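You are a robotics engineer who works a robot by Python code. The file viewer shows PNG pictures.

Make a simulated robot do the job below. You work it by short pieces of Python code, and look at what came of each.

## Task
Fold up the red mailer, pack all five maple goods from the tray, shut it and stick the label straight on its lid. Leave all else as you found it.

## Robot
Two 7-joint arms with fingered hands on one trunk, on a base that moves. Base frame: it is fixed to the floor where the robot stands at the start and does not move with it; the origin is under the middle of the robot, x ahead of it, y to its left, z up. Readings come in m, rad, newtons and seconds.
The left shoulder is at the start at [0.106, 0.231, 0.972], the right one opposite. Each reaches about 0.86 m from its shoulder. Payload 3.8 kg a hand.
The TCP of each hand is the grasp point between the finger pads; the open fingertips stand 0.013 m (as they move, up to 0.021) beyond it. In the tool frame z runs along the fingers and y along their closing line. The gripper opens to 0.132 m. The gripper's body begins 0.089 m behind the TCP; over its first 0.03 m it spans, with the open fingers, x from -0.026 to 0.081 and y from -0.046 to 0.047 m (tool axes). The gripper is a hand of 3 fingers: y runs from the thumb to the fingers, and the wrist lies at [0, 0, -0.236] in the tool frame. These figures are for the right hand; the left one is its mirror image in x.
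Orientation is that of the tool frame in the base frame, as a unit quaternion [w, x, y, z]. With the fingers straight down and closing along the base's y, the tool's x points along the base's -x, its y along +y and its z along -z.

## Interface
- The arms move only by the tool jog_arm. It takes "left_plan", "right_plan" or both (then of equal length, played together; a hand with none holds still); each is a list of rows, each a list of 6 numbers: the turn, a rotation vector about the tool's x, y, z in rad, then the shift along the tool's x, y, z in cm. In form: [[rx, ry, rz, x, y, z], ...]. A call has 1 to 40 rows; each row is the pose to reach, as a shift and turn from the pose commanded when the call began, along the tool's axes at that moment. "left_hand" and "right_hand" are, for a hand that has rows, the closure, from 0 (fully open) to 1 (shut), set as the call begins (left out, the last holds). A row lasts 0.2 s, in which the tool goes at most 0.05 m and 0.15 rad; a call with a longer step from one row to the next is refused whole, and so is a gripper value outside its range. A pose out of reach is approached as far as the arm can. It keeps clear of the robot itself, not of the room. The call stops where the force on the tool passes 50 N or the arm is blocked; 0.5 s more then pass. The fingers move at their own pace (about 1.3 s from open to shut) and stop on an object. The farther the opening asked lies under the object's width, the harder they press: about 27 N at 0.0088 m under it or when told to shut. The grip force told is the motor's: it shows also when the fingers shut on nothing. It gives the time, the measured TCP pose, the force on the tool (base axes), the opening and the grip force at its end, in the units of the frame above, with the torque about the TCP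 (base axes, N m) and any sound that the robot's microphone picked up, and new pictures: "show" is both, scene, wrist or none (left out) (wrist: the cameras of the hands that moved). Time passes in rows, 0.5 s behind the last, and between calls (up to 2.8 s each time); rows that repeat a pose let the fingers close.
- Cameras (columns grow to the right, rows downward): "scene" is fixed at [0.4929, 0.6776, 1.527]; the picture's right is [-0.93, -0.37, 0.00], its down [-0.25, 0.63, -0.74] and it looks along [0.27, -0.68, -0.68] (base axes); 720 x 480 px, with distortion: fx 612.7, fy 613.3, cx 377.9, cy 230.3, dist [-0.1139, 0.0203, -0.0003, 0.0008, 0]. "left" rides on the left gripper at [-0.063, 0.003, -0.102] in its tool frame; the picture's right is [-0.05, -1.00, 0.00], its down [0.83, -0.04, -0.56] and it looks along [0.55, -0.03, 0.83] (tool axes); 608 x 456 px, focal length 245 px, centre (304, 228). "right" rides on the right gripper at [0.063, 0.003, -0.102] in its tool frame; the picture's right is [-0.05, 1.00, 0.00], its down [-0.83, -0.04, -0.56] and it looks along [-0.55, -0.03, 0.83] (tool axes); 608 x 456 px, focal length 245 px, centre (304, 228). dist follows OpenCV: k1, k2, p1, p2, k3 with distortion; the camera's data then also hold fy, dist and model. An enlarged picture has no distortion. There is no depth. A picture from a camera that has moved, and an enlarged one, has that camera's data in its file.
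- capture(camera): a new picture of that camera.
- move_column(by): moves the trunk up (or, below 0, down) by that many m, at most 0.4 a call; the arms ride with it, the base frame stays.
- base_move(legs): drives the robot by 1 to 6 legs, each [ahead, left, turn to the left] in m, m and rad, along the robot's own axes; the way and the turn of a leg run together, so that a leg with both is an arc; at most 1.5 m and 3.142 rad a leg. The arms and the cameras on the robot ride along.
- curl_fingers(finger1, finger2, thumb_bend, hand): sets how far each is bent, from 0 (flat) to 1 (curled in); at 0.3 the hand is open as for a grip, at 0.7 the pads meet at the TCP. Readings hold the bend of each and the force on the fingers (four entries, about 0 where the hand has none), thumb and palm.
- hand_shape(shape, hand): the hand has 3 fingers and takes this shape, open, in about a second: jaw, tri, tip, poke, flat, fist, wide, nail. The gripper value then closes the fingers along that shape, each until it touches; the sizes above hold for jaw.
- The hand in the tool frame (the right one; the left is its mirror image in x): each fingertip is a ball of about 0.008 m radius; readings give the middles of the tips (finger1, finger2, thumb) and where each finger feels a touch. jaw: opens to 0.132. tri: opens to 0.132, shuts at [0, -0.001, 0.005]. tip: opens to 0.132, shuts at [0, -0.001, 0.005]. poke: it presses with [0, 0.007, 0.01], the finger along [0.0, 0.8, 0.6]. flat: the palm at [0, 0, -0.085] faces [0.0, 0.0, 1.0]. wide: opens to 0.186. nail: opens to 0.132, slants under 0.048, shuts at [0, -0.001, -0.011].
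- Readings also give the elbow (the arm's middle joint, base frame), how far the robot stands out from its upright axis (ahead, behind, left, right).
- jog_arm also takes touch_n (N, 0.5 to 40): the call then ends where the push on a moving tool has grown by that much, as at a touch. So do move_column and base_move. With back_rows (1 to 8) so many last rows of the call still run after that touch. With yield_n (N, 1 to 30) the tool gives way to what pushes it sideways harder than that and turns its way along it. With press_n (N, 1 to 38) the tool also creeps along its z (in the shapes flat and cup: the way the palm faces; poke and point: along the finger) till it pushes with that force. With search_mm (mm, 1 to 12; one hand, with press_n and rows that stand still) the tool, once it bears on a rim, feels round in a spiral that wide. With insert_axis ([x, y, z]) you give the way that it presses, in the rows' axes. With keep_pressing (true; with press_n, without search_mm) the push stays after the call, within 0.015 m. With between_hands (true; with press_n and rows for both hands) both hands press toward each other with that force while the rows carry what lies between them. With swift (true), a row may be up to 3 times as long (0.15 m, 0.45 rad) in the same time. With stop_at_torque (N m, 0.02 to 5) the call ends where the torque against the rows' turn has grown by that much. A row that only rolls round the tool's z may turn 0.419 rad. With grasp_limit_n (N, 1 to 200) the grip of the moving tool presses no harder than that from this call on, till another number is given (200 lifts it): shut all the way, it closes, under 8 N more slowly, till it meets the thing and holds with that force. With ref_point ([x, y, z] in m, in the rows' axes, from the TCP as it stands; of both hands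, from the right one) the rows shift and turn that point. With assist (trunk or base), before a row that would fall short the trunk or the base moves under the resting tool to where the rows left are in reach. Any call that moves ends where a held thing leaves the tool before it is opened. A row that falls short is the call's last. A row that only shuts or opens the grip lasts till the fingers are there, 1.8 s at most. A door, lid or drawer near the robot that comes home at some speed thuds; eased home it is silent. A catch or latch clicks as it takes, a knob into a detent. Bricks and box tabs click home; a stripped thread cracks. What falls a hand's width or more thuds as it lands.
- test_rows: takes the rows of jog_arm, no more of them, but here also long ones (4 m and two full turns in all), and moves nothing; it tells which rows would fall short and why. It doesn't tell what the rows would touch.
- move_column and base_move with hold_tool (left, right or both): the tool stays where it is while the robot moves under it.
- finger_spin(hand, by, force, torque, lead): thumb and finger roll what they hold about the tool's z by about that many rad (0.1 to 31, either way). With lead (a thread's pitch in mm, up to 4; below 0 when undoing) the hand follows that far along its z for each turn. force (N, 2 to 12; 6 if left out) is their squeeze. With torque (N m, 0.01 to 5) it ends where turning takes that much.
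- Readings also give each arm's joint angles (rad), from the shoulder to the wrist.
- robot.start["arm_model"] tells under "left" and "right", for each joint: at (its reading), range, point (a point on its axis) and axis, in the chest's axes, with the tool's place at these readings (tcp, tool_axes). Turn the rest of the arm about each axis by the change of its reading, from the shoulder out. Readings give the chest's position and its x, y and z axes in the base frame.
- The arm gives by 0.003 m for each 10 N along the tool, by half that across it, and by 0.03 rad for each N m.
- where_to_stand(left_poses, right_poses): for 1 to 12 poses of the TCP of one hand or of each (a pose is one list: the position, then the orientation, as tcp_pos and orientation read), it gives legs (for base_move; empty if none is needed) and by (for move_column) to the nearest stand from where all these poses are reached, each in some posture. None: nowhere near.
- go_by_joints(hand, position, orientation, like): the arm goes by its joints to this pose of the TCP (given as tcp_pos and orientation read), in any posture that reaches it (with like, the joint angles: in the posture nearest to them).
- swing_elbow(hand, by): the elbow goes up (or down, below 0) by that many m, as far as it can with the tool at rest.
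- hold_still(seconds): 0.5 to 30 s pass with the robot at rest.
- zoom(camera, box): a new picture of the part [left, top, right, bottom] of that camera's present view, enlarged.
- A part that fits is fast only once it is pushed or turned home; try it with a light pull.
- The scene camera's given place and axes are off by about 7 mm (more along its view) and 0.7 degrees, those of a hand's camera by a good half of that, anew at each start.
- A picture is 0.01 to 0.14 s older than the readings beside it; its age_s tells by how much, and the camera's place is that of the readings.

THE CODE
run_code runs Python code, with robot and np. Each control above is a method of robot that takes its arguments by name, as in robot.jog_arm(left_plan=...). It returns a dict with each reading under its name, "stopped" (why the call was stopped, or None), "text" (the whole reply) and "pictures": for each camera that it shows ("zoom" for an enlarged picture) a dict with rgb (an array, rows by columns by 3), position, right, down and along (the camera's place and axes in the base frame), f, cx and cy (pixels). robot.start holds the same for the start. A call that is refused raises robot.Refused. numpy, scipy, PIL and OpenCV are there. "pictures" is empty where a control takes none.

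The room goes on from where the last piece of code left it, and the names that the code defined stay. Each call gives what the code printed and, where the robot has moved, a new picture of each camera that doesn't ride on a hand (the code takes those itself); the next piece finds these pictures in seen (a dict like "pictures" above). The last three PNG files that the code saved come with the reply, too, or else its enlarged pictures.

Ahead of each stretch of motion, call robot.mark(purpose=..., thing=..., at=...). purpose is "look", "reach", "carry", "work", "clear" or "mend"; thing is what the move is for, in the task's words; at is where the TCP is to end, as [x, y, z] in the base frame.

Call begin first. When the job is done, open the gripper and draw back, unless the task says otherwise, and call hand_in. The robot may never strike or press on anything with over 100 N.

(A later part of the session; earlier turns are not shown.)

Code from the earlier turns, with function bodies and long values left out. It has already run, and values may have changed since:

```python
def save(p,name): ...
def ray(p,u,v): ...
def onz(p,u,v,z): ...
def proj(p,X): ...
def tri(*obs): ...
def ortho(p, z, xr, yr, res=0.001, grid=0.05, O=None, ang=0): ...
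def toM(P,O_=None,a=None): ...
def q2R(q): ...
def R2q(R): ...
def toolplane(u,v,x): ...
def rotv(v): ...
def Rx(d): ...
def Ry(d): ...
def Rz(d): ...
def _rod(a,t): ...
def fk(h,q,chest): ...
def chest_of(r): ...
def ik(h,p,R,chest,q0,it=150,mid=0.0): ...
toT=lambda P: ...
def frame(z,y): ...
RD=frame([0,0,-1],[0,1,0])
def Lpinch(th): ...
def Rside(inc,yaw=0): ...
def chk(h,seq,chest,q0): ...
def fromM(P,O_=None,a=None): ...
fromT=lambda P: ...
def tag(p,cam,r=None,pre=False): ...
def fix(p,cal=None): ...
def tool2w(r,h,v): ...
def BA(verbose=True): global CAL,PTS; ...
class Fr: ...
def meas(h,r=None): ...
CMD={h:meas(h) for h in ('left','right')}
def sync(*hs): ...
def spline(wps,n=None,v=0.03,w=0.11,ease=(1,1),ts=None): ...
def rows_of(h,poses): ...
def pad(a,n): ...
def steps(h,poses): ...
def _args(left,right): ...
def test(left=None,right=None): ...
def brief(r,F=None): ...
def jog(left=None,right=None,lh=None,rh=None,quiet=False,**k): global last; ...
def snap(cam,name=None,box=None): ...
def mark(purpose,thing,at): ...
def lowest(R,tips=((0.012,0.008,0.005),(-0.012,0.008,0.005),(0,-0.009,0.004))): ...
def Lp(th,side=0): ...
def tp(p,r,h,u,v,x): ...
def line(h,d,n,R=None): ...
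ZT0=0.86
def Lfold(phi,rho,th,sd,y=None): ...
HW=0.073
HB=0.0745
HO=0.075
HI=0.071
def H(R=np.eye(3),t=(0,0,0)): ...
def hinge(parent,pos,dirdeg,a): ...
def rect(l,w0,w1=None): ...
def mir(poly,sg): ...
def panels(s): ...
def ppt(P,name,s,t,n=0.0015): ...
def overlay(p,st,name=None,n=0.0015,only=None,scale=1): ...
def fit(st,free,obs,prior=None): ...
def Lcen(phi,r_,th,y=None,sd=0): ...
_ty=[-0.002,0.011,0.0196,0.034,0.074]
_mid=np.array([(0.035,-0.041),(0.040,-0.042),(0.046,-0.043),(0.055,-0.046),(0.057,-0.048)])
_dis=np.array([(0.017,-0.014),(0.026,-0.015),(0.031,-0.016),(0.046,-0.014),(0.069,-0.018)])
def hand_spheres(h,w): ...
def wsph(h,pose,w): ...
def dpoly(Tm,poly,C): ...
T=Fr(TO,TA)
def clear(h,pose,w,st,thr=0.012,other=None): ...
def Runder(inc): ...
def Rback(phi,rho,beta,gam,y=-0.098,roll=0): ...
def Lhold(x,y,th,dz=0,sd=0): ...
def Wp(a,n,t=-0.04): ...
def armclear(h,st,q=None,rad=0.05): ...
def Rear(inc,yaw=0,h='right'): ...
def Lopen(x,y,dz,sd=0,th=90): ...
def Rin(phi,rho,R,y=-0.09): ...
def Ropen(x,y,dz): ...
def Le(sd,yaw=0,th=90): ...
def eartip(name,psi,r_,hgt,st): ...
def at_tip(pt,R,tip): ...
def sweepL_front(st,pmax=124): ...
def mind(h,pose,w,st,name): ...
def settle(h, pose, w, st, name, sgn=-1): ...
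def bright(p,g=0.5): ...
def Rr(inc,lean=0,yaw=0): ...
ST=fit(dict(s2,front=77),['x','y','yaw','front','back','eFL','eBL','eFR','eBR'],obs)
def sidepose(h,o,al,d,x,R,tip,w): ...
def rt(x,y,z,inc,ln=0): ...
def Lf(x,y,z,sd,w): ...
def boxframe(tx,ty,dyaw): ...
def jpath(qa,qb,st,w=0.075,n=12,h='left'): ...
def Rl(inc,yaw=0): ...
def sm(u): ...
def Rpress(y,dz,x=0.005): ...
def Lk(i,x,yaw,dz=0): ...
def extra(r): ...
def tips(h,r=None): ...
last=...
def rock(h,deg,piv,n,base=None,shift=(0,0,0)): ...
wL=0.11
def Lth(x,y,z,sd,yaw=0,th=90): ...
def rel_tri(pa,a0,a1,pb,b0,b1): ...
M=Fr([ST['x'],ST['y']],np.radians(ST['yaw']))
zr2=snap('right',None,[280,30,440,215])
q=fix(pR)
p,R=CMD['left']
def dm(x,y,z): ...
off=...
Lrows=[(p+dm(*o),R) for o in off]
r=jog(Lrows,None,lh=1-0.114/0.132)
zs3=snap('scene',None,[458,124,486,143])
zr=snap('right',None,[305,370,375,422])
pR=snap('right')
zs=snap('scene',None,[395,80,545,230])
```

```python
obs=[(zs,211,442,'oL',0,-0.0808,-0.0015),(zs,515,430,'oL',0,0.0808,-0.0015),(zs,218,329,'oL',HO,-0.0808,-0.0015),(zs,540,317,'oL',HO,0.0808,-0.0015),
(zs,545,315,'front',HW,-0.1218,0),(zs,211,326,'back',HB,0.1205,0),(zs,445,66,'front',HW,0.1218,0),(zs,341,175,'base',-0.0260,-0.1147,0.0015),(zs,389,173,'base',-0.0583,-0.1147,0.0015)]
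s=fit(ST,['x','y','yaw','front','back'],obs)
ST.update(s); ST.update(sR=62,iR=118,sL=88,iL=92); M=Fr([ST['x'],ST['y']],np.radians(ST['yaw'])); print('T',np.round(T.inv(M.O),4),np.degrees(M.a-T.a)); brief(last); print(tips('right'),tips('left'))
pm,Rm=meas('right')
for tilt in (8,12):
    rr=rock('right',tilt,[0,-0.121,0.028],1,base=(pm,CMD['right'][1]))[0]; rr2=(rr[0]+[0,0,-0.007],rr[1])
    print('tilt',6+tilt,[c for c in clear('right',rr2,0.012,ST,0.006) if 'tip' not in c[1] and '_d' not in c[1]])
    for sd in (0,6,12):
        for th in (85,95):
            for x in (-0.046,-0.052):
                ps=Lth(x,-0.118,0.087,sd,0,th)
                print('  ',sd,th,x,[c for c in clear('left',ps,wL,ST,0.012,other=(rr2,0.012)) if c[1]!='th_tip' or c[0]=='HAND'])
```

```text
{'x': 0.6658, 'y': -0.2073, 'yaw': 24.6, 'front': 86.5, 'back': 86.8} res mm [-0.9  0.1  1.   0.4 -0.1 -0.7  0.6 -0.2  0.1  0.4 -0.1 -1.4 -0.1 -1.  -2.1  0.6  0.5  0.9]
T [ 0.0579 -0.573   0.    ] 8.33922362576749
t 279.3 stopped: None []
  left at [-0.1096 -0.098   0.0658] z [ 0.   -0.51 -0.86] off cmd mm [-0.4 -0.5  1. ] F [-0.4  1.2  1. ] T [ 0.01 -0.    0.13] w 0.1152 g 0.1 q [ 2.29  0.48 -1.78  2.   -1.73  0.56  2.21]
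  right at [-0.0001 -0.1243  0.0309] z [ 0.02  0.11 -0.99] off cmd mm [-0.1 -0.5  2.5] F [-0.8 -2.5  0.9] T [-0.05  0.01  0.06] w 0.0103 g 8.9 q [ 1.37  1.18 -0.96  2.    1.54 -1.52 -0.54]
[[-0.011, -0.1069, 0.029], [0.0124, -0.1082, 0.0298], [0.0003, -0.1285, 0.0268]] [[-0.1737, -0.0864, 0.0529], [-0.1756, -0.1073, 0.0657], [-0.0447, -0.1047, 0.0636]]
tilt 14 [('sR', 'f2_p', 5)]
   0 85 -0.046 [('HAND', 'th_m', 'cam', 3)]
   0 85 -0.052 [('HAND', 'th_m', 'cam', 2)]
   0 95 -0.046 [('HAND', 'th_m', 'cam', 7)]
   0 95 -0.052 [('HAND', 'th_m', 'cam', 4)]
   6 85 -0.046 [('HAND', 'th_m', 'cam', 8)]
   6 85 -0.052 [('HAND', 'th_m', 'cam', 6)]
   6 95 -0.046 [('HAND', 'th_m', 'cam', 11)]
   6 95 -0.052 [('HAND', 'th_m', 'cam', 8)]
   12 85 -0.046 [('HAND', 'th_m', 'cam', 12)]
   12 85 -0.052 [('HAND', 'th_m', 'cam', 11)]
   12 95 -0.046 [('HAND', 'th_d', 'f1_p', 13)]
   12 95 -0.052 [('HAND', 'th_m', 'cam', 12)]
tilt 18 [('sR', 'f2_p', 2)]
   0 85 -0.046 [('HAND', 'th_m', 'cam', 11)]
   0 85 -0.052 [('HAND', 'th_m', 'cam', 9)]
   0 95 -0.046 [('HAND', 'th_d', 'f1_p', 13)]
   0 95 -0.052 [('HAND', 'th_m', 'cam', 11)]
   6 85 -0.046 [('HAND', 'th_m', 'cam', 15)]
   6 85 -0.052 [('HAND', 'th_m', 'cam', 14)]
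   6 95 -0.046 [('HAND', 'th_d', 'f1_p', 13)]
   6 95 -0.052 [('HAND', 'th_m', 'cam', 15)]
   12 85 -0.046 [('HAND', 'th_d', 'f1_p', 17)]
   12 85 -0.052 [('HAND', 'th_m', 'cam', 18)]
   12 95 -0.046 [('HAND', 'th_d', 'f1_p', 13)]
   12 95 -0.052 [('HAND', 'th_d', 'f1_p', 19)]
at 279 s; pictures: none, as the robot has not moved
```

```python
hov=Lth(-0.048,-0.115,0.0925,4,0,94)
l0=CMD['left']
wps=[l0,Lth(-0.046,-0.100,0.078,27,0,90),Lth(-0.047,-0.103,0.097,17,0,92),Lth(-0.048,-0.112,0.099,8,0,94),hov]
Lrows=spline(wps,n=9,ts=[2,2.5,2.5,2])
rr=rock('right',10,[0,-0.119,0.028],1,base=CMD['right'])[0]
Rrows=pad(spline([CMD['right'],rr],n=5),len(Lrows))
print(steps('left',Lrows),[(i,clear('left',Lrows[i],wL,ST,0.003,other=(Rrows[i],0.012))) for i in range(len(Lrows))])
t=robot.test_rows(**_args(Lrows,Rrows))['text']; print(t[:100])
if t.startswith('every'):
    mark('mend','mailer right spine',hov[0])
    r=jog(Lrows,Rrows)
    print(r['right_finger forces'],tips('right'),tips('left'))
    pR=snap('right'); overlay(bright(pR,0.6),ST,'z1.png',n=-0.0015,only=['sR','oR'])
    pL=snap('left'); overlay(bright(pL,0.6),ST,'z2.png',n=-0.0015,only=['sR','oR','front'])
    zs=snap('scene',None,[395,80,545,230]); overlay(bright(zs,0.6),ST,'z3.png',n=-0.0015,only=['sR','oR','front','oL','slot'])
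```

```text
(np.float64(0.011481597500089431), 0.08629404976850226) [(0, [('HAND', 'th_d', 'f1_p', 16)]), (1, [('HAND', 'th_d', 'f1_p', 16)]), (2, [('HAND', 'th_d', 'f1_p', 16)]), (3, [('HAND', 'th_d', 'f1_p', 17)]), (4, [('HAND', 'th_d', 'f1_p', 17)]), (5, [('HAND', 'th_d', 'f1_p', 17)]), (6, [('HAND', 'th_d', 'f1_p', 16)]), (7, [('HAND', 'th_m', 'cam', 15)]), (8, [('HAND', 'th_m', 'cam', 13)])]
every row is in reach
left fingertips at the last pose, as now bent (base frame): [[0.549, -0.375, 0
t 282.0 stopped: None []
  left at [-0.1106 -0.1161  0.1024] z [-0.07 -0.07 -0.99] off cmd mm [-0.1 -1.4  1. ] F [ 0.5 -0.2  0.5] T [0.01 0.02 0.03] w 0.1151 g 0.1 q [ 2.35  0.22 -1.62  1.48 -1.04  1.16  1.74]
  right at [-0.0002 -0.1241  0.0287] z [ 0.02  0.28 -0.96] off cmd mm [-0.3 -0.4  1.1] F [-0.3  0.1  0.5] T [-0.05  0.01  0.  ] w 0.0104 g 8.8 q [ 1.26  1.24 -0.89  1.98  1.64 -1.38 -0.66]
  >> ["left joints allow a turn about the tool's z of: [4.887, -2.094]", "right joints allow a turn about the tool's z of: [3.665, -2.269]"]
[3.8, 4.0, 0.1, 0.0, 7.8, 0.0] [[-0.0116, -0.1063, 0.0303], [0.0133, -0.1066, 0.0298], [-0.0006, -0.1287, 0.0246]] [[-0.176, -0.1048, 0.1013], [-0.1759, -0.1293, 0.1033], [-0.0453, -0.1168, 0.0926]]
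at 282 s; pictures: scene, z1.png, z2.png, z3.png
```

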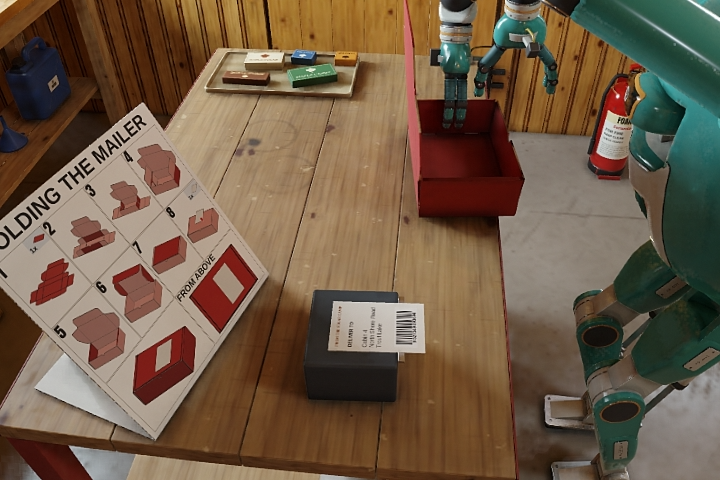

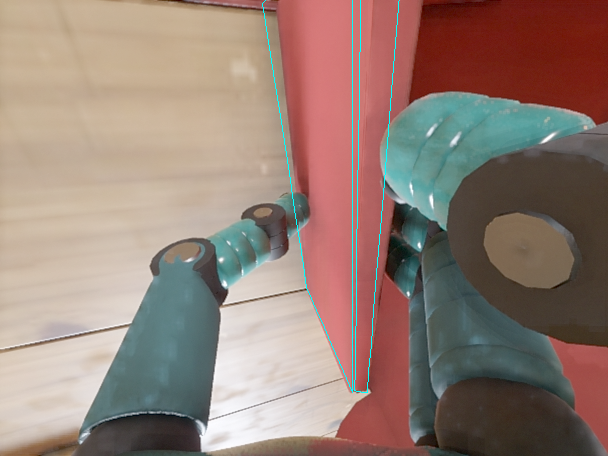

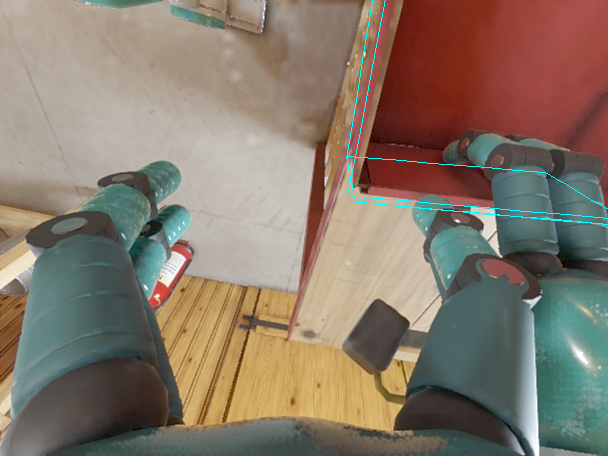

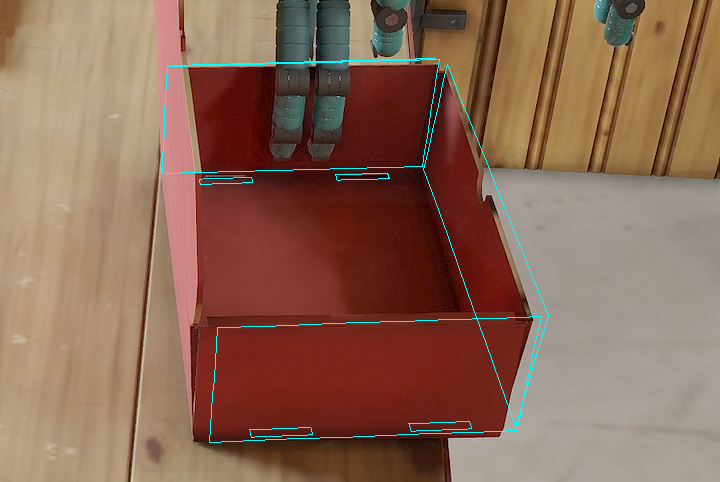

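```python
zr2=snap('right',None,[340,20,500,230]); save(bright(zr2,0.6),'z1.png')
zl2=snap('left',None,[350,165,490,250]); save(bright(zl2,0.55),'z2.png')
qR=fix(pR); qL=fix(pL); print(np.round(M.inv(qR['position']),4),np.round(M.inv(qL['position']),4))
p,Rm=meas('left'); c=p+Rm@np.array([0,-0.065,0.005]); print('FK ball',np.round(M.inv(c),4),'in R',proj(qR,c),proj(fix(zr2),c),'in L',proj(qL,c),proj(fix(zl2),c))
```

```text
[-0.0621 -0.1484  0.1265] [-0.1056 -0.0501  0.2016]
FK ball [-0.0461 -0.1163  0.0927] in R [[436.0678 153.3573]] [[338.8944 289.6082]] in L [[428.8196 211.7679]] [[342.3088 246.5016]]
at 282 s; pictures: z1.png, z2.png
```

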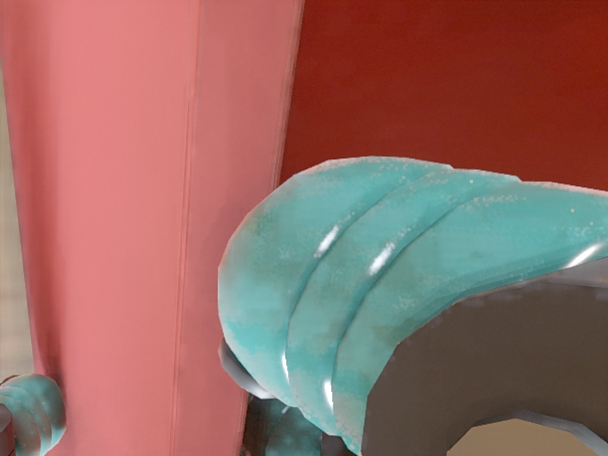

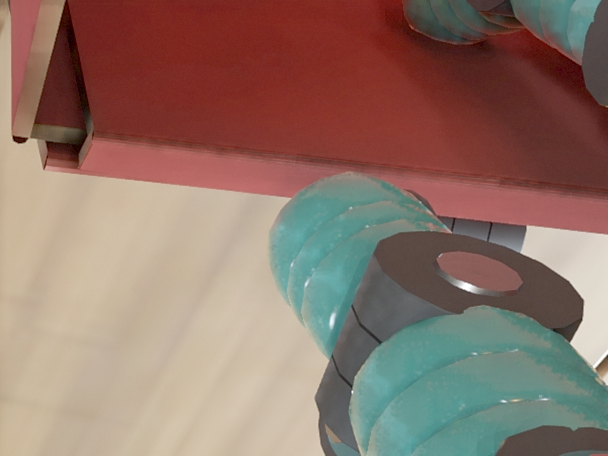

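```python
def plane(p,a,b):
    o,d1=ray(fix(p),*a); _,d2=ray(fix(p),*b); n=np.cross(d1,d2); return n/np.linalg.norm(n),o
def line_at_X(pl1,pl2,X):
    A=np.array([pl1[0],pl2[0],M.R[:,0]]); b=np.array([pl1[0]@pl1[1],pl2[0]@pl2[1],M.R[:,0]@M.p([X,0,0])]); return np.round(M.inv(np.linalg.solve(A,b)),4)
print('ridge',line_at_X(plane(zr2,(294,10),(238,420)),plane(zl2,(95,141),(600,197)),-0.04))
print('outer crease',line_at_X(plane(zr2,(200,10),(177,440)),plane(zl2,(85,170),(600,228)),-0.04))
print('nail',np.round(M.inv(p+Rm@np.array([0,-0.0729,0.0135])),4))
```

```text
ridge [-0.04   -0.1136  0.0784]
outer crease [-0.04   -0.1198  0.0747]
nail [-0.0389 -0.1168  0.0836]
at 282 s; pictures: none, as the robot has not moved
```

```python
p,R=CMD['left']
Lrows=[(p+dm(0,0.0032,-0.002),R)]+[(p+dm(0,0.0032,-0.002-0.022*k/7),R) for k in range(1,8)]; Lrows+=[Lrows[-1]]
pr,Rr_=CMD['right']
Rrows=[(pr+dm(0,0,-0.0075*min(1,(k+1)/7)),Rr_) for k in range(9)]
r=jog(Lrows,Rrows)
print(r['left_finger forces'],tips('left'),r['right_finger forces'],tips('right'),r['left_touch'])
zs3=snap('scene',None,[458,124,486,143]); save(bright(zs3,0.5),'z1.png')
zl2=snap('left',None,[350,165,490,250]); save(bright(zl2,0.55),'z2.png')
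pR=snap('right'); save(bright(pR,0.6),'z3.png')
```

```text
t 284.1 stopped: None [('heard', 'click, click')]
  left at [-0.1112 -0.1125  0.0903] z [-0.02 -0.08 -1.  ] off cmd mm [-0.6 -1.1 12.9] F [-7.4  3.7 26.1] T [ 0.03 -1.8   0.21] w 0.1141 g 0.1 q [ 2.37  0.22 -1.66  1.53 -1.09  1.11  1.8 ]
  right at [-0.0003 -0.1256  0.0254] z [ 0.03  0.29 -0.96] off cmd mm [-0.4 -1.8  5.3] F [ 2.1 -3.2  8.5] T [-0.01 -0.05 -0.03] w 0.0115 g 8.8 q [ 1.25  1.24 -0.89  1.98  1.63 -1.37 -0.67]
  >> ["left joints allow a turn about the tool's z of: [4.887, -2.094]", "right joints allow a turn about the tool's z of: [3.665, -2.269]", 'heard: click, click']
[0.1, 0.0, 0.0, 0.0, 25.8, 0.1] [[-0.1765, -0.1016, 0.0855], [-0.1763, -0.1261, 0.0878], [-0.0437, -0.1129, 0.0855]] [3.8, 4.2, 0.0, 0.0, 12.6, 0.0] [[-0.0113, -0.1065, 0.0269], [0.0124, -0.1076, 0.0278], [-0.0003, -0.1287, 0.0209]] [None, None, [0.0002, -0.0733, 0.0108]]
at 285 s; pictures: scene, z1.png, z2.png, z3.png
```

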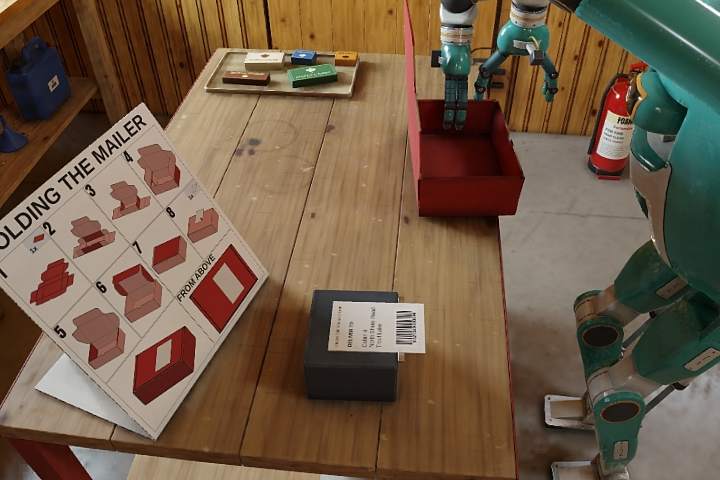

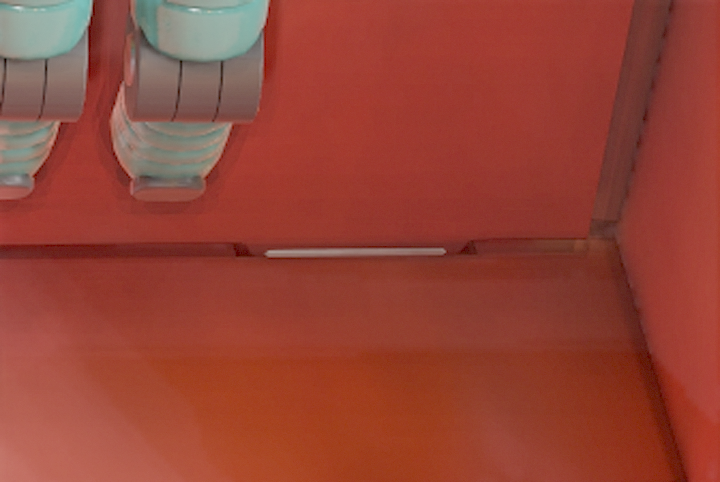

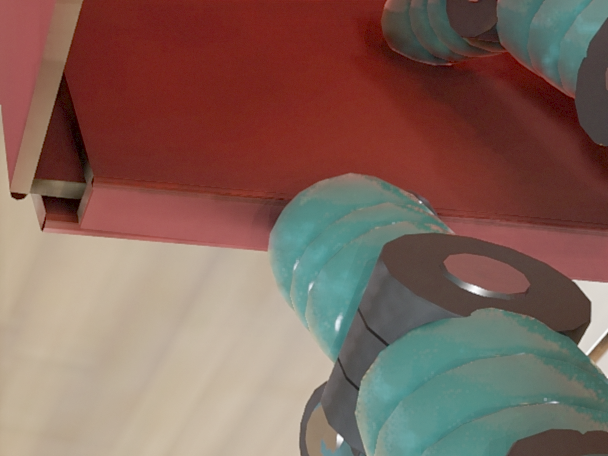

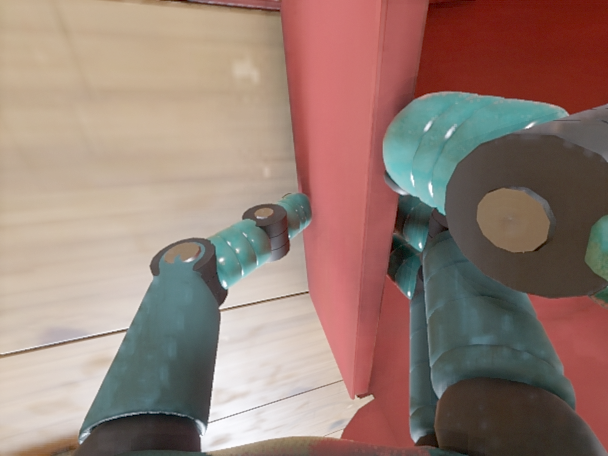

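```python
p,R=CMD['left']
Lrows=[(p+dm(0,0,-0.003),R),(p+dm(0,0,-0.006),R),(p+dm(0,0,-0.006),R)]+[(p+dm(0,0,z),R) for z in (0.0,0.009,0.018,0.028,0.036,0.04)]
mark('clear','mailer right spine',Lrows[-1][0])
r=jog(Lrows,None,lh=1-0.118/0.132)
print(r['left_finger forces'],tips('left'),r['right_finger forces'],tips('right'))
zs3=snap('scene',None,[458,124,486,143]); save(bright(zs3,0.5),'z1.png')
zr=snap('right',None,[320,370,390,422]); save(bright(zr,0.6),'z2.png')
zs=snap('scene',None,[395,80,545,230]); save(bright(zs,0.6),'z3.png')
```

```text
t 287.2 stopped: None []
  left at [-0.1093 -0.1123  0.1163] z [-0.07 -0.07 -0.99] off cmd mm [ 1.2 -0.8 -1.1] F [ 0.3  0.3 -0.3] T [ 0.02 -0.01  0.04] w 0.1182 g 0.0 q [ 2.37  0.25 -1.61  1.49 -1.02  1.19  1.74]
  right at [-0.     -0.124   0.0231] z [ 0.02  0.29 -0.96] off cmd mm [-0.1 -0.2  3. ] F [-0.5 -1.8  4.5] T [-0.    0.02 -0.01] w 0.0114 g 9.6 q [ 1.25  1.24 -0.89  1.98  1.63 -1.37 -0.66]
  >> ["left joints allow a turn about the tool's z of: [4.887, -1.92]"]
[0.0, 0.1, 0.0, 0.0, 0.0, 0.1] [[-0.1764, -0.1015, 0.1154], [-0.1766, -0.1252, 0.1171], [-0.0419, -0.1123, 0.1074]] [4.0, 4.6, 0.0, 0.0, 10.3, 0.1] [[-0.011, -0.1049, 0.0246], [0.0127, -0.1059, 0.0255], [0.0, -0.127, 0.0186]]
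at 287 s; pictures: scene, z1.png, z2.png, z3.png
```

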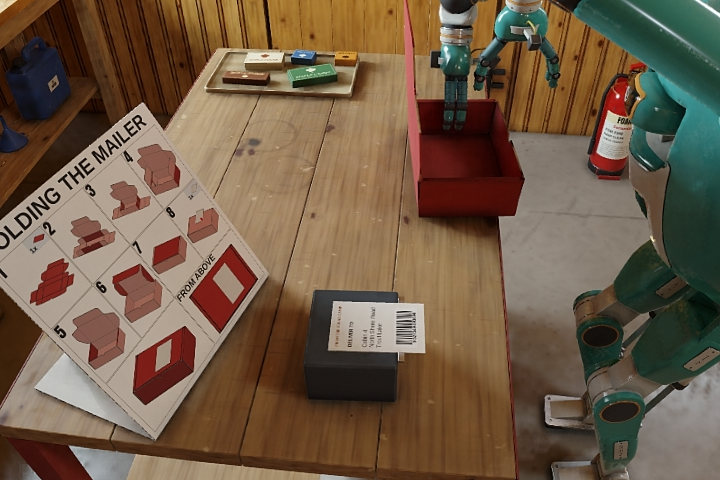

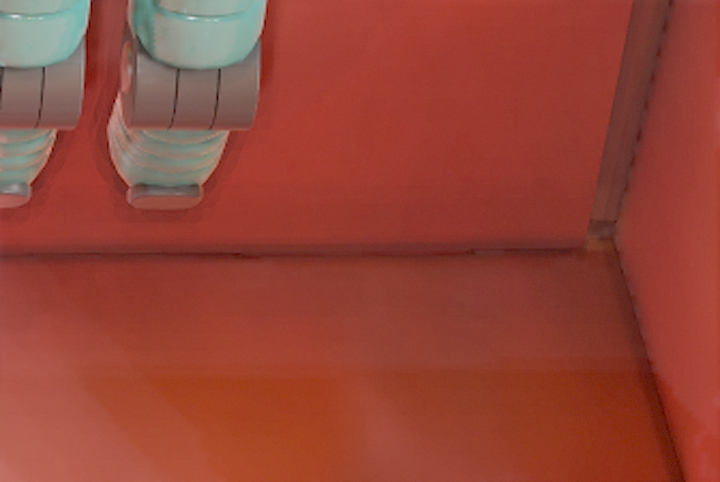

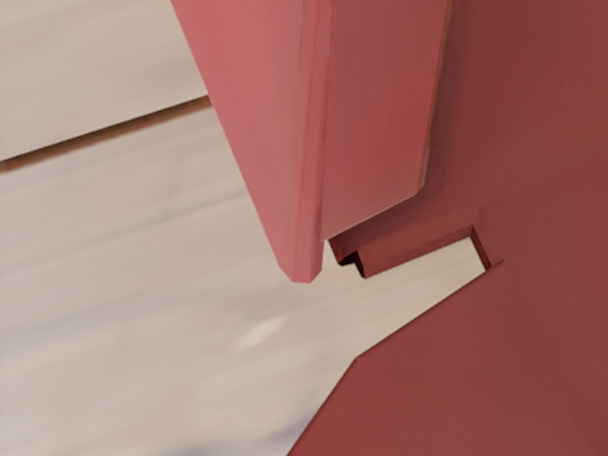

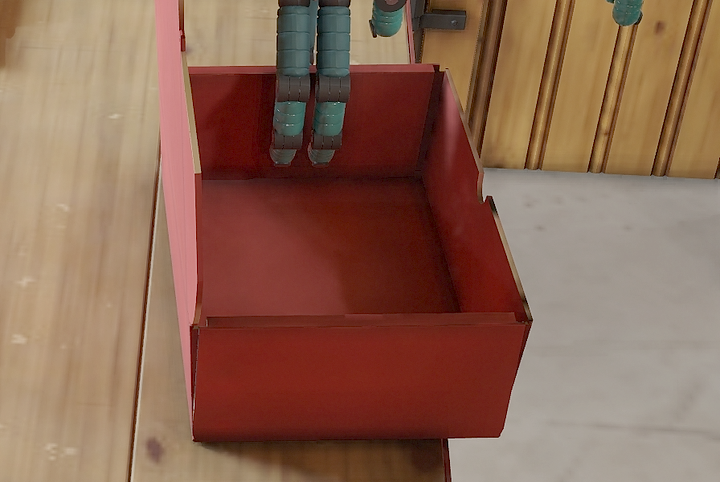

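```python
obs=[(zs,193,441,'oL',0,-0.0808,-0.0015),(zs,499,437,'oL',0,0.0808,-0.0015),(zs,199,327,'oL',HO,-0.0808,-0.0015),(zs,525,324,'oL',HO,0.0808,-0.0015),
(zs,530,321,'front',HW,-0.1218,0),(zs,192,324,'back',HB,0.1205,0),(zs,446,70,'front',HW,0.1218,0),(zs,423,178,'base',-0.078,-0.116,0.0015)]
ST.update(sR=97,iR=83)
ST.update(fit(ST,['x','y','yaw','front','back'],obs)); M=Fr([ST['x'],ST['y']],np.radians(ST['yaw'])); print('T',np.round(T.inv(M.O),4),np.degrees(M.a-T.a),tips('right'))
M1=M; M2=boxframe(0.17,-0.55,1.5)
pr,Rr_=CMD['right']; N=14
rk=rock('right',-16,[0,-0.118,0.022],N,base=(pr+dm(0,0,0.0025),Rr_))
Rrows=[]
for i in range(N):
    u=sm((i+0.6)/(N-0.4)); F=Fr(M1.O[:2]*(1-u)+M2.O[:2]*u,M1.a*(1-u)+M2.a*u)
    Rrows.append(F.P(M1.inv(rk[i][0]),M1.R.T@rk[i][1]))
M=M2; hov=Lth(-0.012,0.116,0.100,0,0,94); mid=Lth(-0.07,0.0,0.118,2,0,94); M=M1
Lrows=spline([CMD['left'],mid,(hov[0]+[0,0,0.012]+M2.R@np.array([-0.008,-0.02,0]),hov[1]),hov],n=N)
print(steps('left',Lrows),steps('right',Rrows))
bad=[]
for i in range(N):
    u=sm((i+0.6)/(N-0.4)); o=M1.O[:2]*(1-u)+M2.O[:2]*u
    bad+=[(i,c) for c in clear('left',Lrows[i],0.115,dict(ST,x=o[0],y=o[1],yaw=np.degrees(M1.a*(1-u)+M2.a*u)),0.008,other=(Rrows[i],0.012)) if c[0]!='HAND' or c[-1]<9]
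print(bad)
t=robot.test_rows(**_args(Lrows,Rrows))['text']; print(t[:100])
if t.startswith('every') and not bad:
    mark('carry','mailer (onto the table)',Rrows[-1][0])
    r=jog(Lrows,Rrows,grasp_limit_n=200)
    M=M2; ST.update(x=M.O[0],y=M.O[1],yaw=np.degrees(M.a))
    pL=snap('left'); overlay(bright(pL,0.6),ST,'z1.png',n=-0.0015,only=['sL','oL','front','slot'])
    zs=snap('scene',None,[320,80,490,250]); overlay(bright(zs,0.6),ST,'z3.png',n=-0.0015,only=['sR','oR','front','oL','slot'])
```

```text
{'x': 0.669, 'y': -0.2034, 'yaw': 22.5, 'front': 86.5, 'back': 86.6} res mm [-0.7  0.3  1.3  0.4  0.   0.1  0.1 -0.2 -0.3  0.9 -0.  -0.7  0.3 -0.5 -0.4 -0.6]
T [ 0.0621 -0.5702  0.    ] 6.215981583405552 [[-0.0116, -0.1076, 0.0246], [0.0121, -0.1078, 0.0255], [0.0002, -0.1293, 0.0186]]
(np.float64(0.02629749075220218), 0.019884532776950105) (np.float64(0.010939687462886549), 0.02190120377875916)
[]
every row is in reach
left fingertips at the last pose, as now bent (base frame): [[0.593, -0.076, 0
t 291.0 stopped: None []
  left at [0.0441 0.1306 0.1087] z [-0.07  0.   -1.  ] off cmd mm [-0.6  0.5 -0.2] F [ 0.6 -0.1 -1. ] T [-0.   -0.01  0.04] w 0.1182 g 0.0 q [ 2.19  0.88 -1.73  1.71 -1.13  1.31  1.18]
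  right at [ 0.0969 -0.1181  0.0256] z [ 0.01  0.01 -1.  ] off cmd mm [-2.4 -1.3  0.8] F [-0.2 -0.5 -0.1] T [ 0.03 -0.04  0.07] w 0.0098 g 27.2 q [ 1.52  0.92 -1.06  1.56  1.45 -1.61 -0.62]
  >> ["left joints allow a turn about the tool's z of: [4.189, -2.269]", "right joints allow a turn about the tool's z of: [3.665, -2.269]"]
at 291 s; pictures: scene, z1.png, z3.png
```

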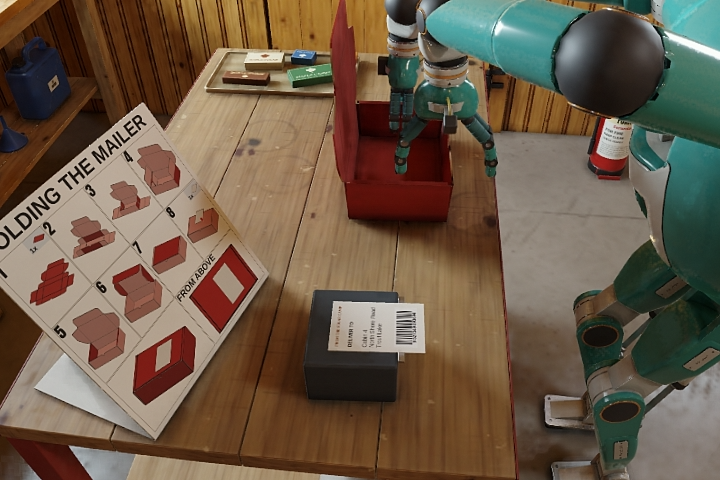

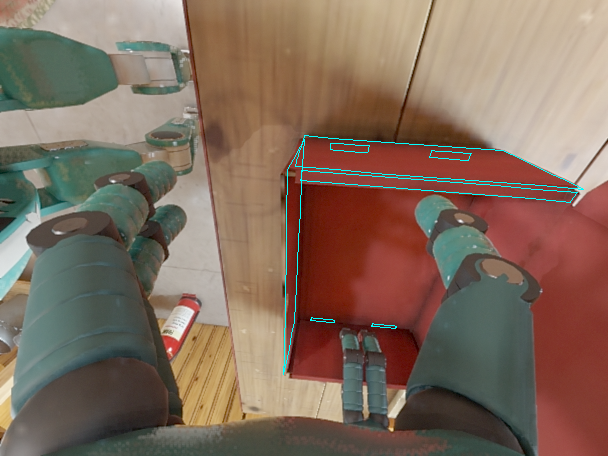

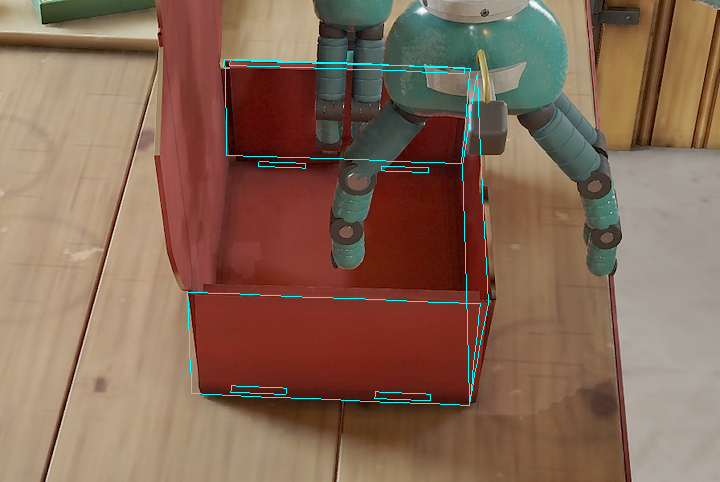

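```python
pr,Rr_=CMD['right']
top=M.P([-0.02,-0.135,0.125],Rr(84))
Rrows=[(pr,Rr_)]*2+spline([(pr,Rr_),(pr+dm(0,-0.002,0.06),Rr_),top],n=6)
mark('clear','mailer right wall',top[0])
r=jog(None,Rrows,rh=1-0.08/0.132)
pR=snap('right'); save(bright(pR,0.6),'z1.png')
zs=snap('scene',None,[320,80,490,250]); save(bright(zs,0.6),'z3.png')
q=fix(pR); print(proj(q,M.p([[0.04,0.115,0.003],[-0.04,0.115,0.003]][0])),proj(q,M.p([-0.04,0.115,0.003])))
```

```text
t 294.1 stopped: None []
  left at [-0.0753  0.1164  0.1084] z [-0.07 -0.   -1.  ] off cmd mm [-0.8  0.4 -0.5] F [ 0.1 -0.8  0. ] T [-0.01  0.01  0.03] w 0.1182 g 0.1 q [ 2.19  0.88 -1.73  1.71 -1.13  1.31  1.18]
  right at [-0.0214 -0.137   0.1265] z [ 0.01  0.12 -0.99] off cmd mm [-1.4 -2.   1.5] F [-0.8  0.5 -0.4] T [0.   0.04 0.01] w 0.0823 g 0.2 q [ 1.59  1.04 -0.91  1.65  1.63 -1.72 -0.62]
  >> ["right joints allow a turn about the tool's z of: [3.665, -2.269]"]
[[520.5354 179.7617]] [[557.8997  98.9189]]
at 294 s; pictures: scene, z1.png, z3.png
```

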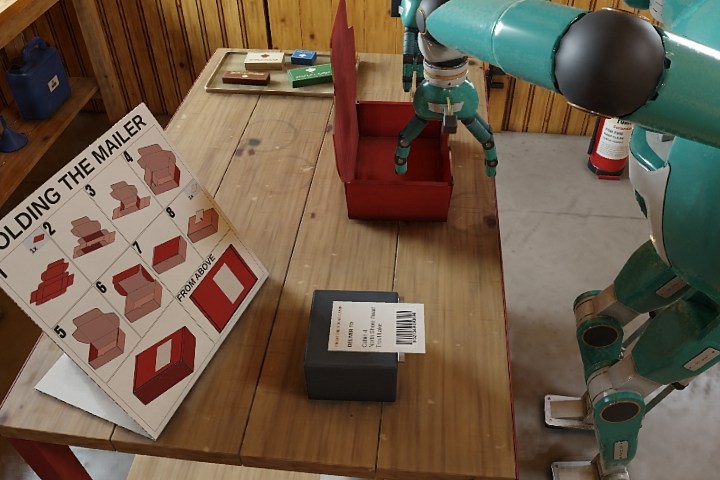

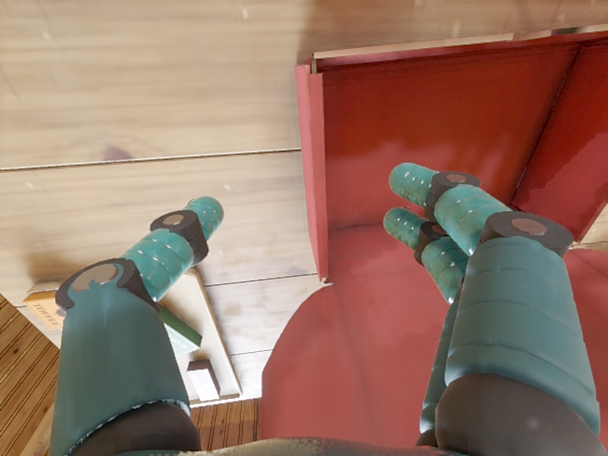

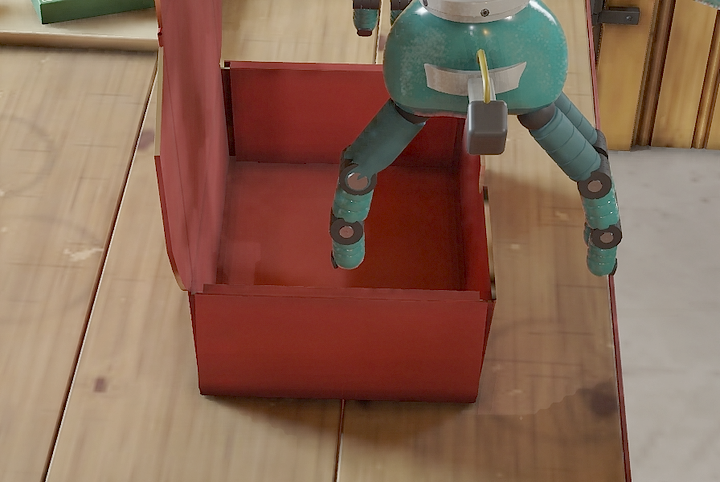

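```python
za=snap('right',None,[495,40,608,215]); save(bright(za,0.45),'z1.png')
zb=snap('right',None,[535,70,580,130]); save(bright(zb,0.45),'z2.png')
zc=snap('scene',None,[352,122,412,150]); save(bright(zc,0.5),'z3.png')
```

```text
at 294 s; pictures: z1.png, z2.png, z3.png
```

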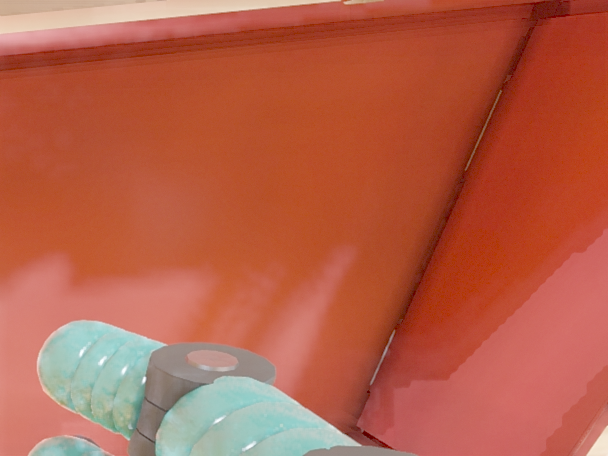

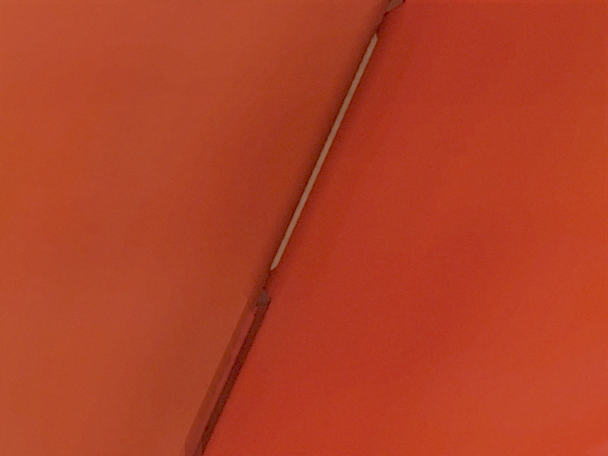

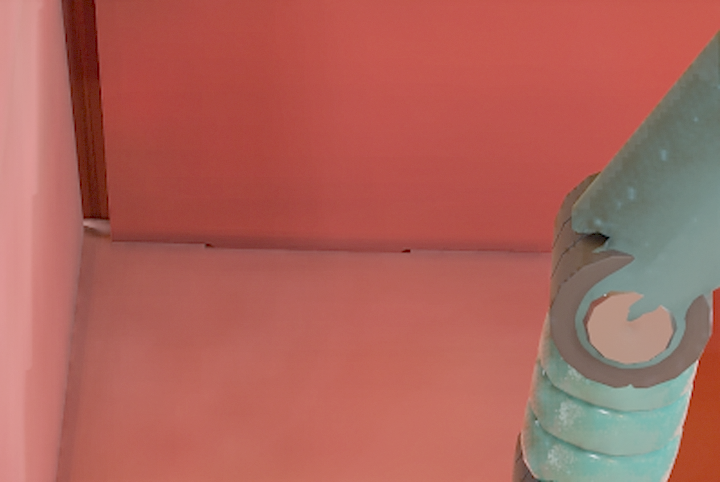

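```python
obs=[(zs,200,393,'oL',0,-0.0808,-0.0015),(zs,475,402,'oL',0,0.0808,-0.0015),(zs,196,294,'oL',HO,-0.0808,-0.0015),(zs,488,302,'oL',HO,0.0808,-0.0015),
(zs,493,299,'front',HW,-0.1218,0),(zs,189,291,'back',HB,0.1205,0),(zs,221,62,'oR',HO,0.0808,-0.0015),(zs,232,159,'iR',HI,0.0737,-0.0015),
(pR,297,67,'oR',HO,-0.0808,-0.0015),(pR,315,55,'front',HW,0.1218,0),(pR,320,280,'oR',HO,0.0808,-0.0015)]
ST.update(fit(ST,['x','y','yaw','front','back'],obs)); M=Fr([ST['x'],ST['y']],np.radians(ST['yaw'])); print('T',np.round(T.inv(M.O),4),np.degrees(M.a-T.a),tips('left'))
zl2=snap('left',None,[280,150,500,240]); save(bright(zl2,0.55),'z1.png')
zl3=snap('left',None,[275,160,335,205]); save(bright(zl3,0.55),'z2.png')
zs4=snap('scene',None,[338,168,462,196]); save(bright(zs4,0.55),'z3.png')
```

```text
{'x': 0.7652, 'y': -0.1555, 'yaw': 18.7, 'front': 85.3, 'back': 86.1} res mm [-0.7  0.8  1.   0.5 -0.5 -0.8 -0.2 -0.4  1.4  1.1 -0.  -1.5  2.7 -1.4  3.1 -0.1  6.8  0.4 -2.5  0.9  0.8  3.1]
T [ 0.1679 -0.5513  0.    ] 2.4453566080074047 [[-0.138, 0.1311, 0.1086], [-0.1387, 0.1073, 0.1086], [-0.0038, 0.1179, 0.0992]]
at 294 s; pictures: z1.png, z2.png, z3.png
```

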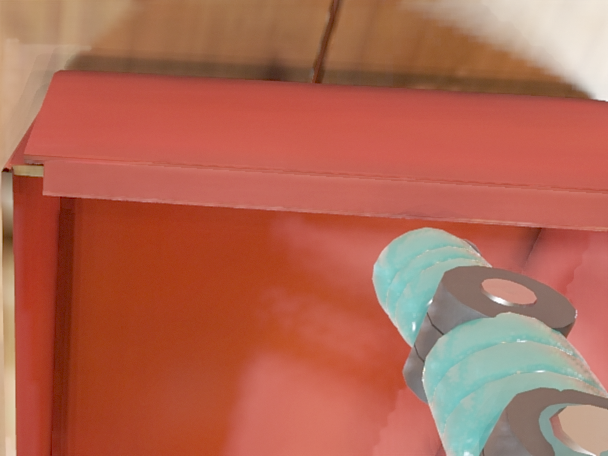

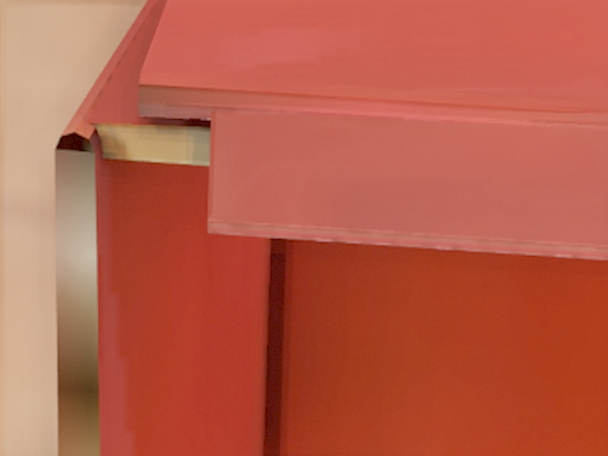

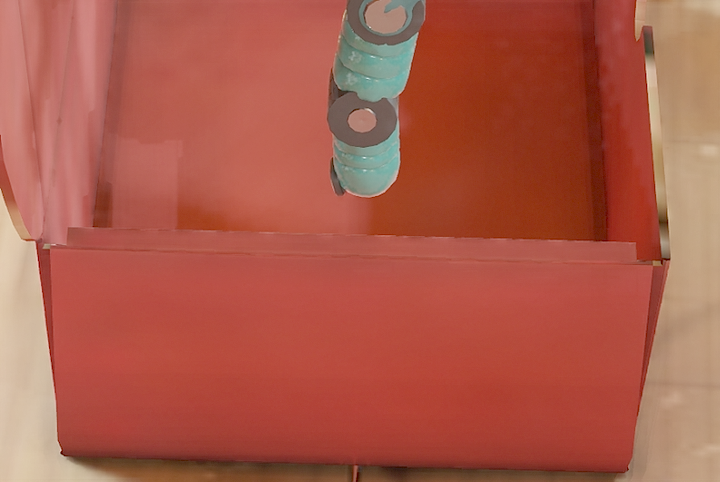

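```python
q=fix(zl2)
yin=M.inv(onz(q,400,217.5,ZT0+0.076)); yout=M.inv(onz(q,400,179.5,ZT0+0.076)); print(np.round(yin,4),np.round(yout,4))
p,Rm=meas('left'); off=M.inv(p)-M.inv(CMD['left'][0]); print('cmd offset',np.round(off,4))
R=Lp(99,-3); nail=np.array([0,-0.0748,0.0135])
yt=yin[1]+0.0008
def Ln(z): return at_tip(M.p([0.0,yt,z]),R,nail)
Lrows=spline([CMD['left'],Ln(0.081)],n=4)+[Ln(0.081-0.0235*k/7) for k in range(1,8)]; Lrows+=[Lrows[-1]]
print(clear('left',Ln(0.076),0.118,ST,0.015))
Rrows=spline([CMD['right'],M.P([-0.03,-0.22,0.135],RD),M.P([-0.02,-0.29,0.14],Ry(-12)@RD)],n=len(Lrows))
t=robot.test_rows(**_args(Lrows,Rrows))['text']; print(t[:60])
if t.startswith('every') and 0.112<yt<0.121:
    mark('work','mailer left spine (seat the tabs)',Ln(0.074)[0])
    r=jog(Lrows,Rrows)
    print(r['left_finger forces'],tips('left'),r['left_touch'])
    zl2=snap('left',None,[280,150,500,240]); save(bright(zl2,0.55),'z1.png')
    zs4=snap('scene',None,[338,168,462,196]); save(bright(zs4,0.55),'z3.png')
```

```text
[-0.0001  0.1176  0.076 ] [-0.0026  0.1259  0.076 ]
cmd offset [-0.0007  0.0004 -0.0005]
[('eFL', 'th_tip', 15), ('oL', 'th_tip', 2), ('sL', 'th_tip', 0), ('iL', 'th_tip', 1)]
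every row is in reach
left fingertips at the last pose, as n
t 297.7 stopped: None []
  left at [-0.0712  0.1154  0.096 ] z [-0.1   0.05 -0.99] off cmd mm [ 0.6 -2.3 13.5] F [-7.5  0.3 26.3] T [ 0.16 -1.78  0.12] w 0.1189 g 0.0 q [ 2.18  0.83 -1.74  1.67 -1.13  1.35  1.2 ]
  right at [-0.0213 -0.292   0.1399] z [ 0.22  0.01 -0.98] off cmd mm [-1.3 -2.  -0.1] F [ 0.4 -0.7 -0.3] T [-0.03  0.   -0.01] w 0.0823 g 0.0 q [ 1.44  1.43 -0.84  1.78  1.56 -1.58 -0.89]
  >> ["left joints allow a turn about the tool's z of: [4.189, -2.269]", "right joints allow a turn about the tool's z of: [3.84, -2.094]"]
[0.0, 0.1, 0.0, 0.0, 26.5, 0.1] [[-0.1381, 0.127, 0.0982], [-0.1386, 0.1033, 0.0969], [-0.0045, 0.1155, 0.0845]] [None, None, [-0.0045, -0.0744, 0.0135]]
at 298 s; pictures: scene, z1.png, z3.png
```

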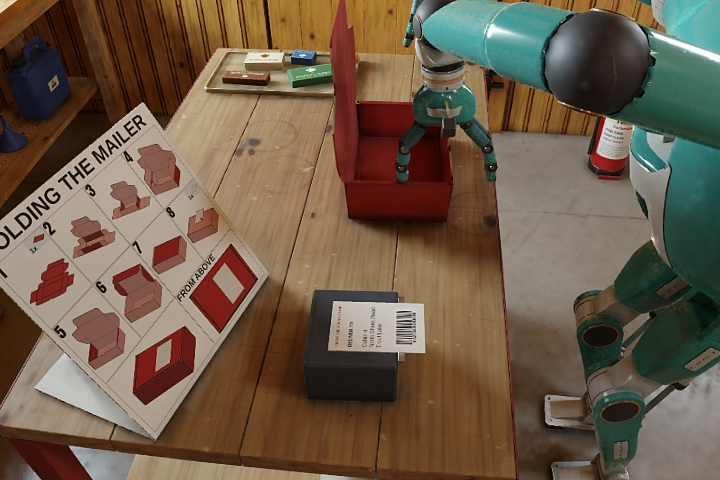

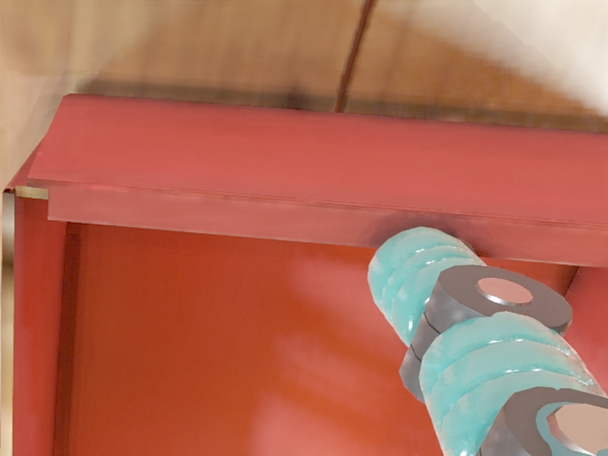

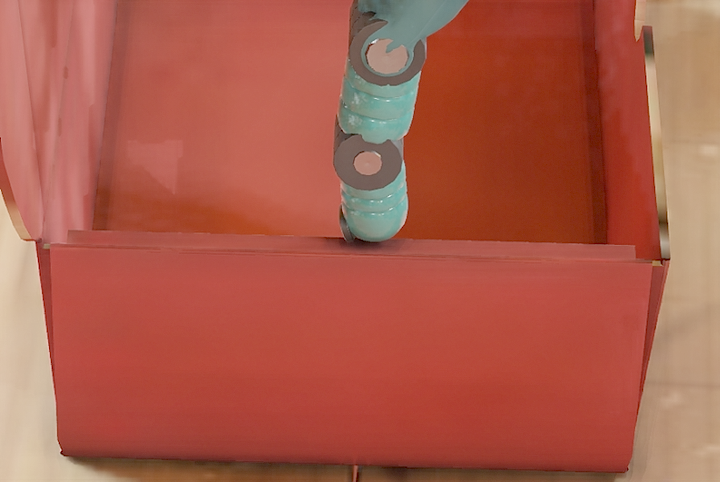

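```python
pS=snap('scene'); q=fix(pS)
for nm,uv,z in (('toeR',(545,400),0.04),('toeR2',(545,425),0.04),('toeL',(551,466),0.04)):
    print(nm,np.round(T.inv(onz(q,*uv,z)),3))
# silhouettes: ray of the front-most outline, at the robot's mid plane and at the hips
for nm,uv in (('kneeR',(573,320)),('kneeL',(585,400)),('belly',(652,250)),('pelvis',(660,285)),('chest',(634,190)),('chest2',(640,150))):
    o,d=ray(q,*uv); o=T.inv(o); d=T.R.T@d
    print(nm,[np.round(o+d*(Y-o[1])/d[1],3).tolist() for Y in (-0.40,-0.52,-0.64)])
zs=snap('scene',None,[480,100,720,480]); save(zs,'z1.png')
pL=snap('left','z2.png'); pR=snap('right','z3.png')
print(last['stands out'],last['chest position'],np.round(T.inv(np.array(last['chest position'])),3))
```

```text
toeR [-0.261 -0.637 -0.82 ]
toeR2 [-0.253 -0.557 -0.82 ]
toeL [-0.256 -0.438 -0.82 ]
kneeR [[-0.162, -0.4, -0.189], [-0.211, -0.52, -0.331], [-0.26, -0.64, -0.472]]
kneeL [[-0.246, -0.4, -0.446], [-0.309, -0.52, -0.63], [-0.372, -0.64, -0.814]]
belly [[-0.25, -0.4, -0.006], [-0.313, -0.52, -0.117], [-0.377, -0.64, -0.228]]
pelvis [[-0.288, -0.4, -0.085], [-0.358, -0.52, -0.21], [-0.428, -0.64, -0.334]]
chest [[-0.187, -0.4, 0.113], [-0.24, -0.52, 0.021], [-0.293, -0.64, -0.071]]
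chest2 [[-0.176, -0.4, 0.183], [-0.227, -0.52, 0.104], [-0.278, -0.64, 0.024]]
[0.546, 0.28, 0.387, 0.576] [0.2528, -0.2673, 1.1391] [-0.355 -0.515  0.279]
at 298 s; pictures: z1.png, z2.png, z3.png
```

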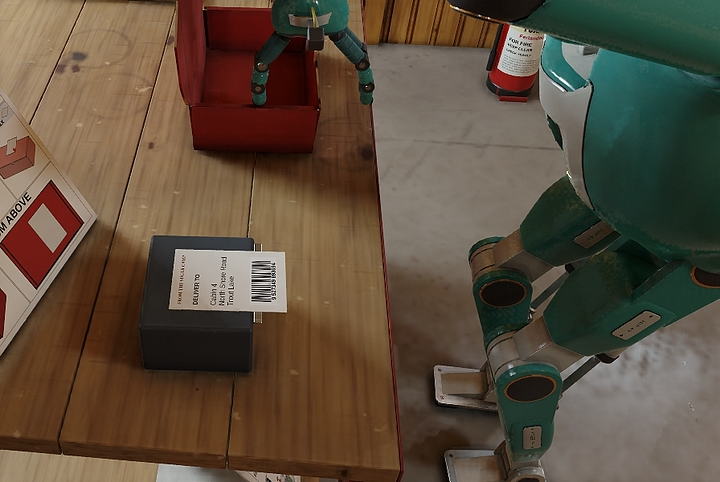

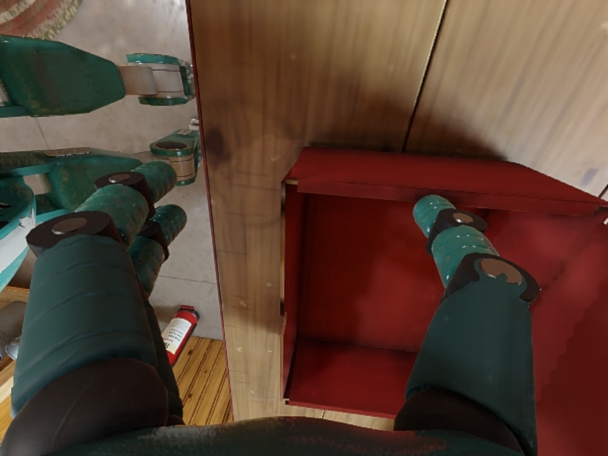

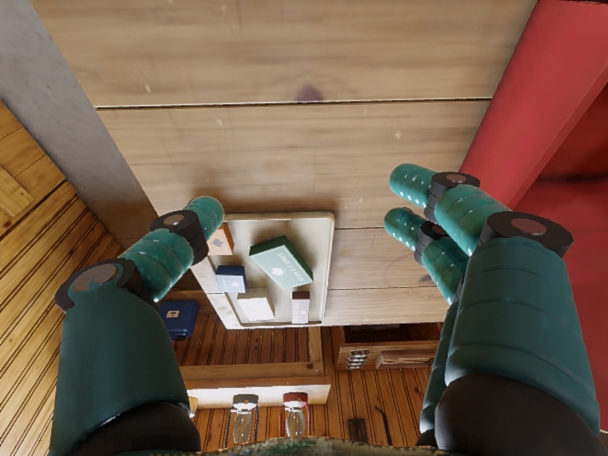

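```python
GR=snap('right',None,[180,205,350,333]); save(GR,'z1.png')
GS1=snap('scene',None,[215,42,290,92]); save(GS1,'z2.png')
GS2=snap('scene',None,[275,42,350,92]); save(GS2,'z3.png')
```

```text
at 298 s; pictures: z1.png, z2.png, z3.png
```

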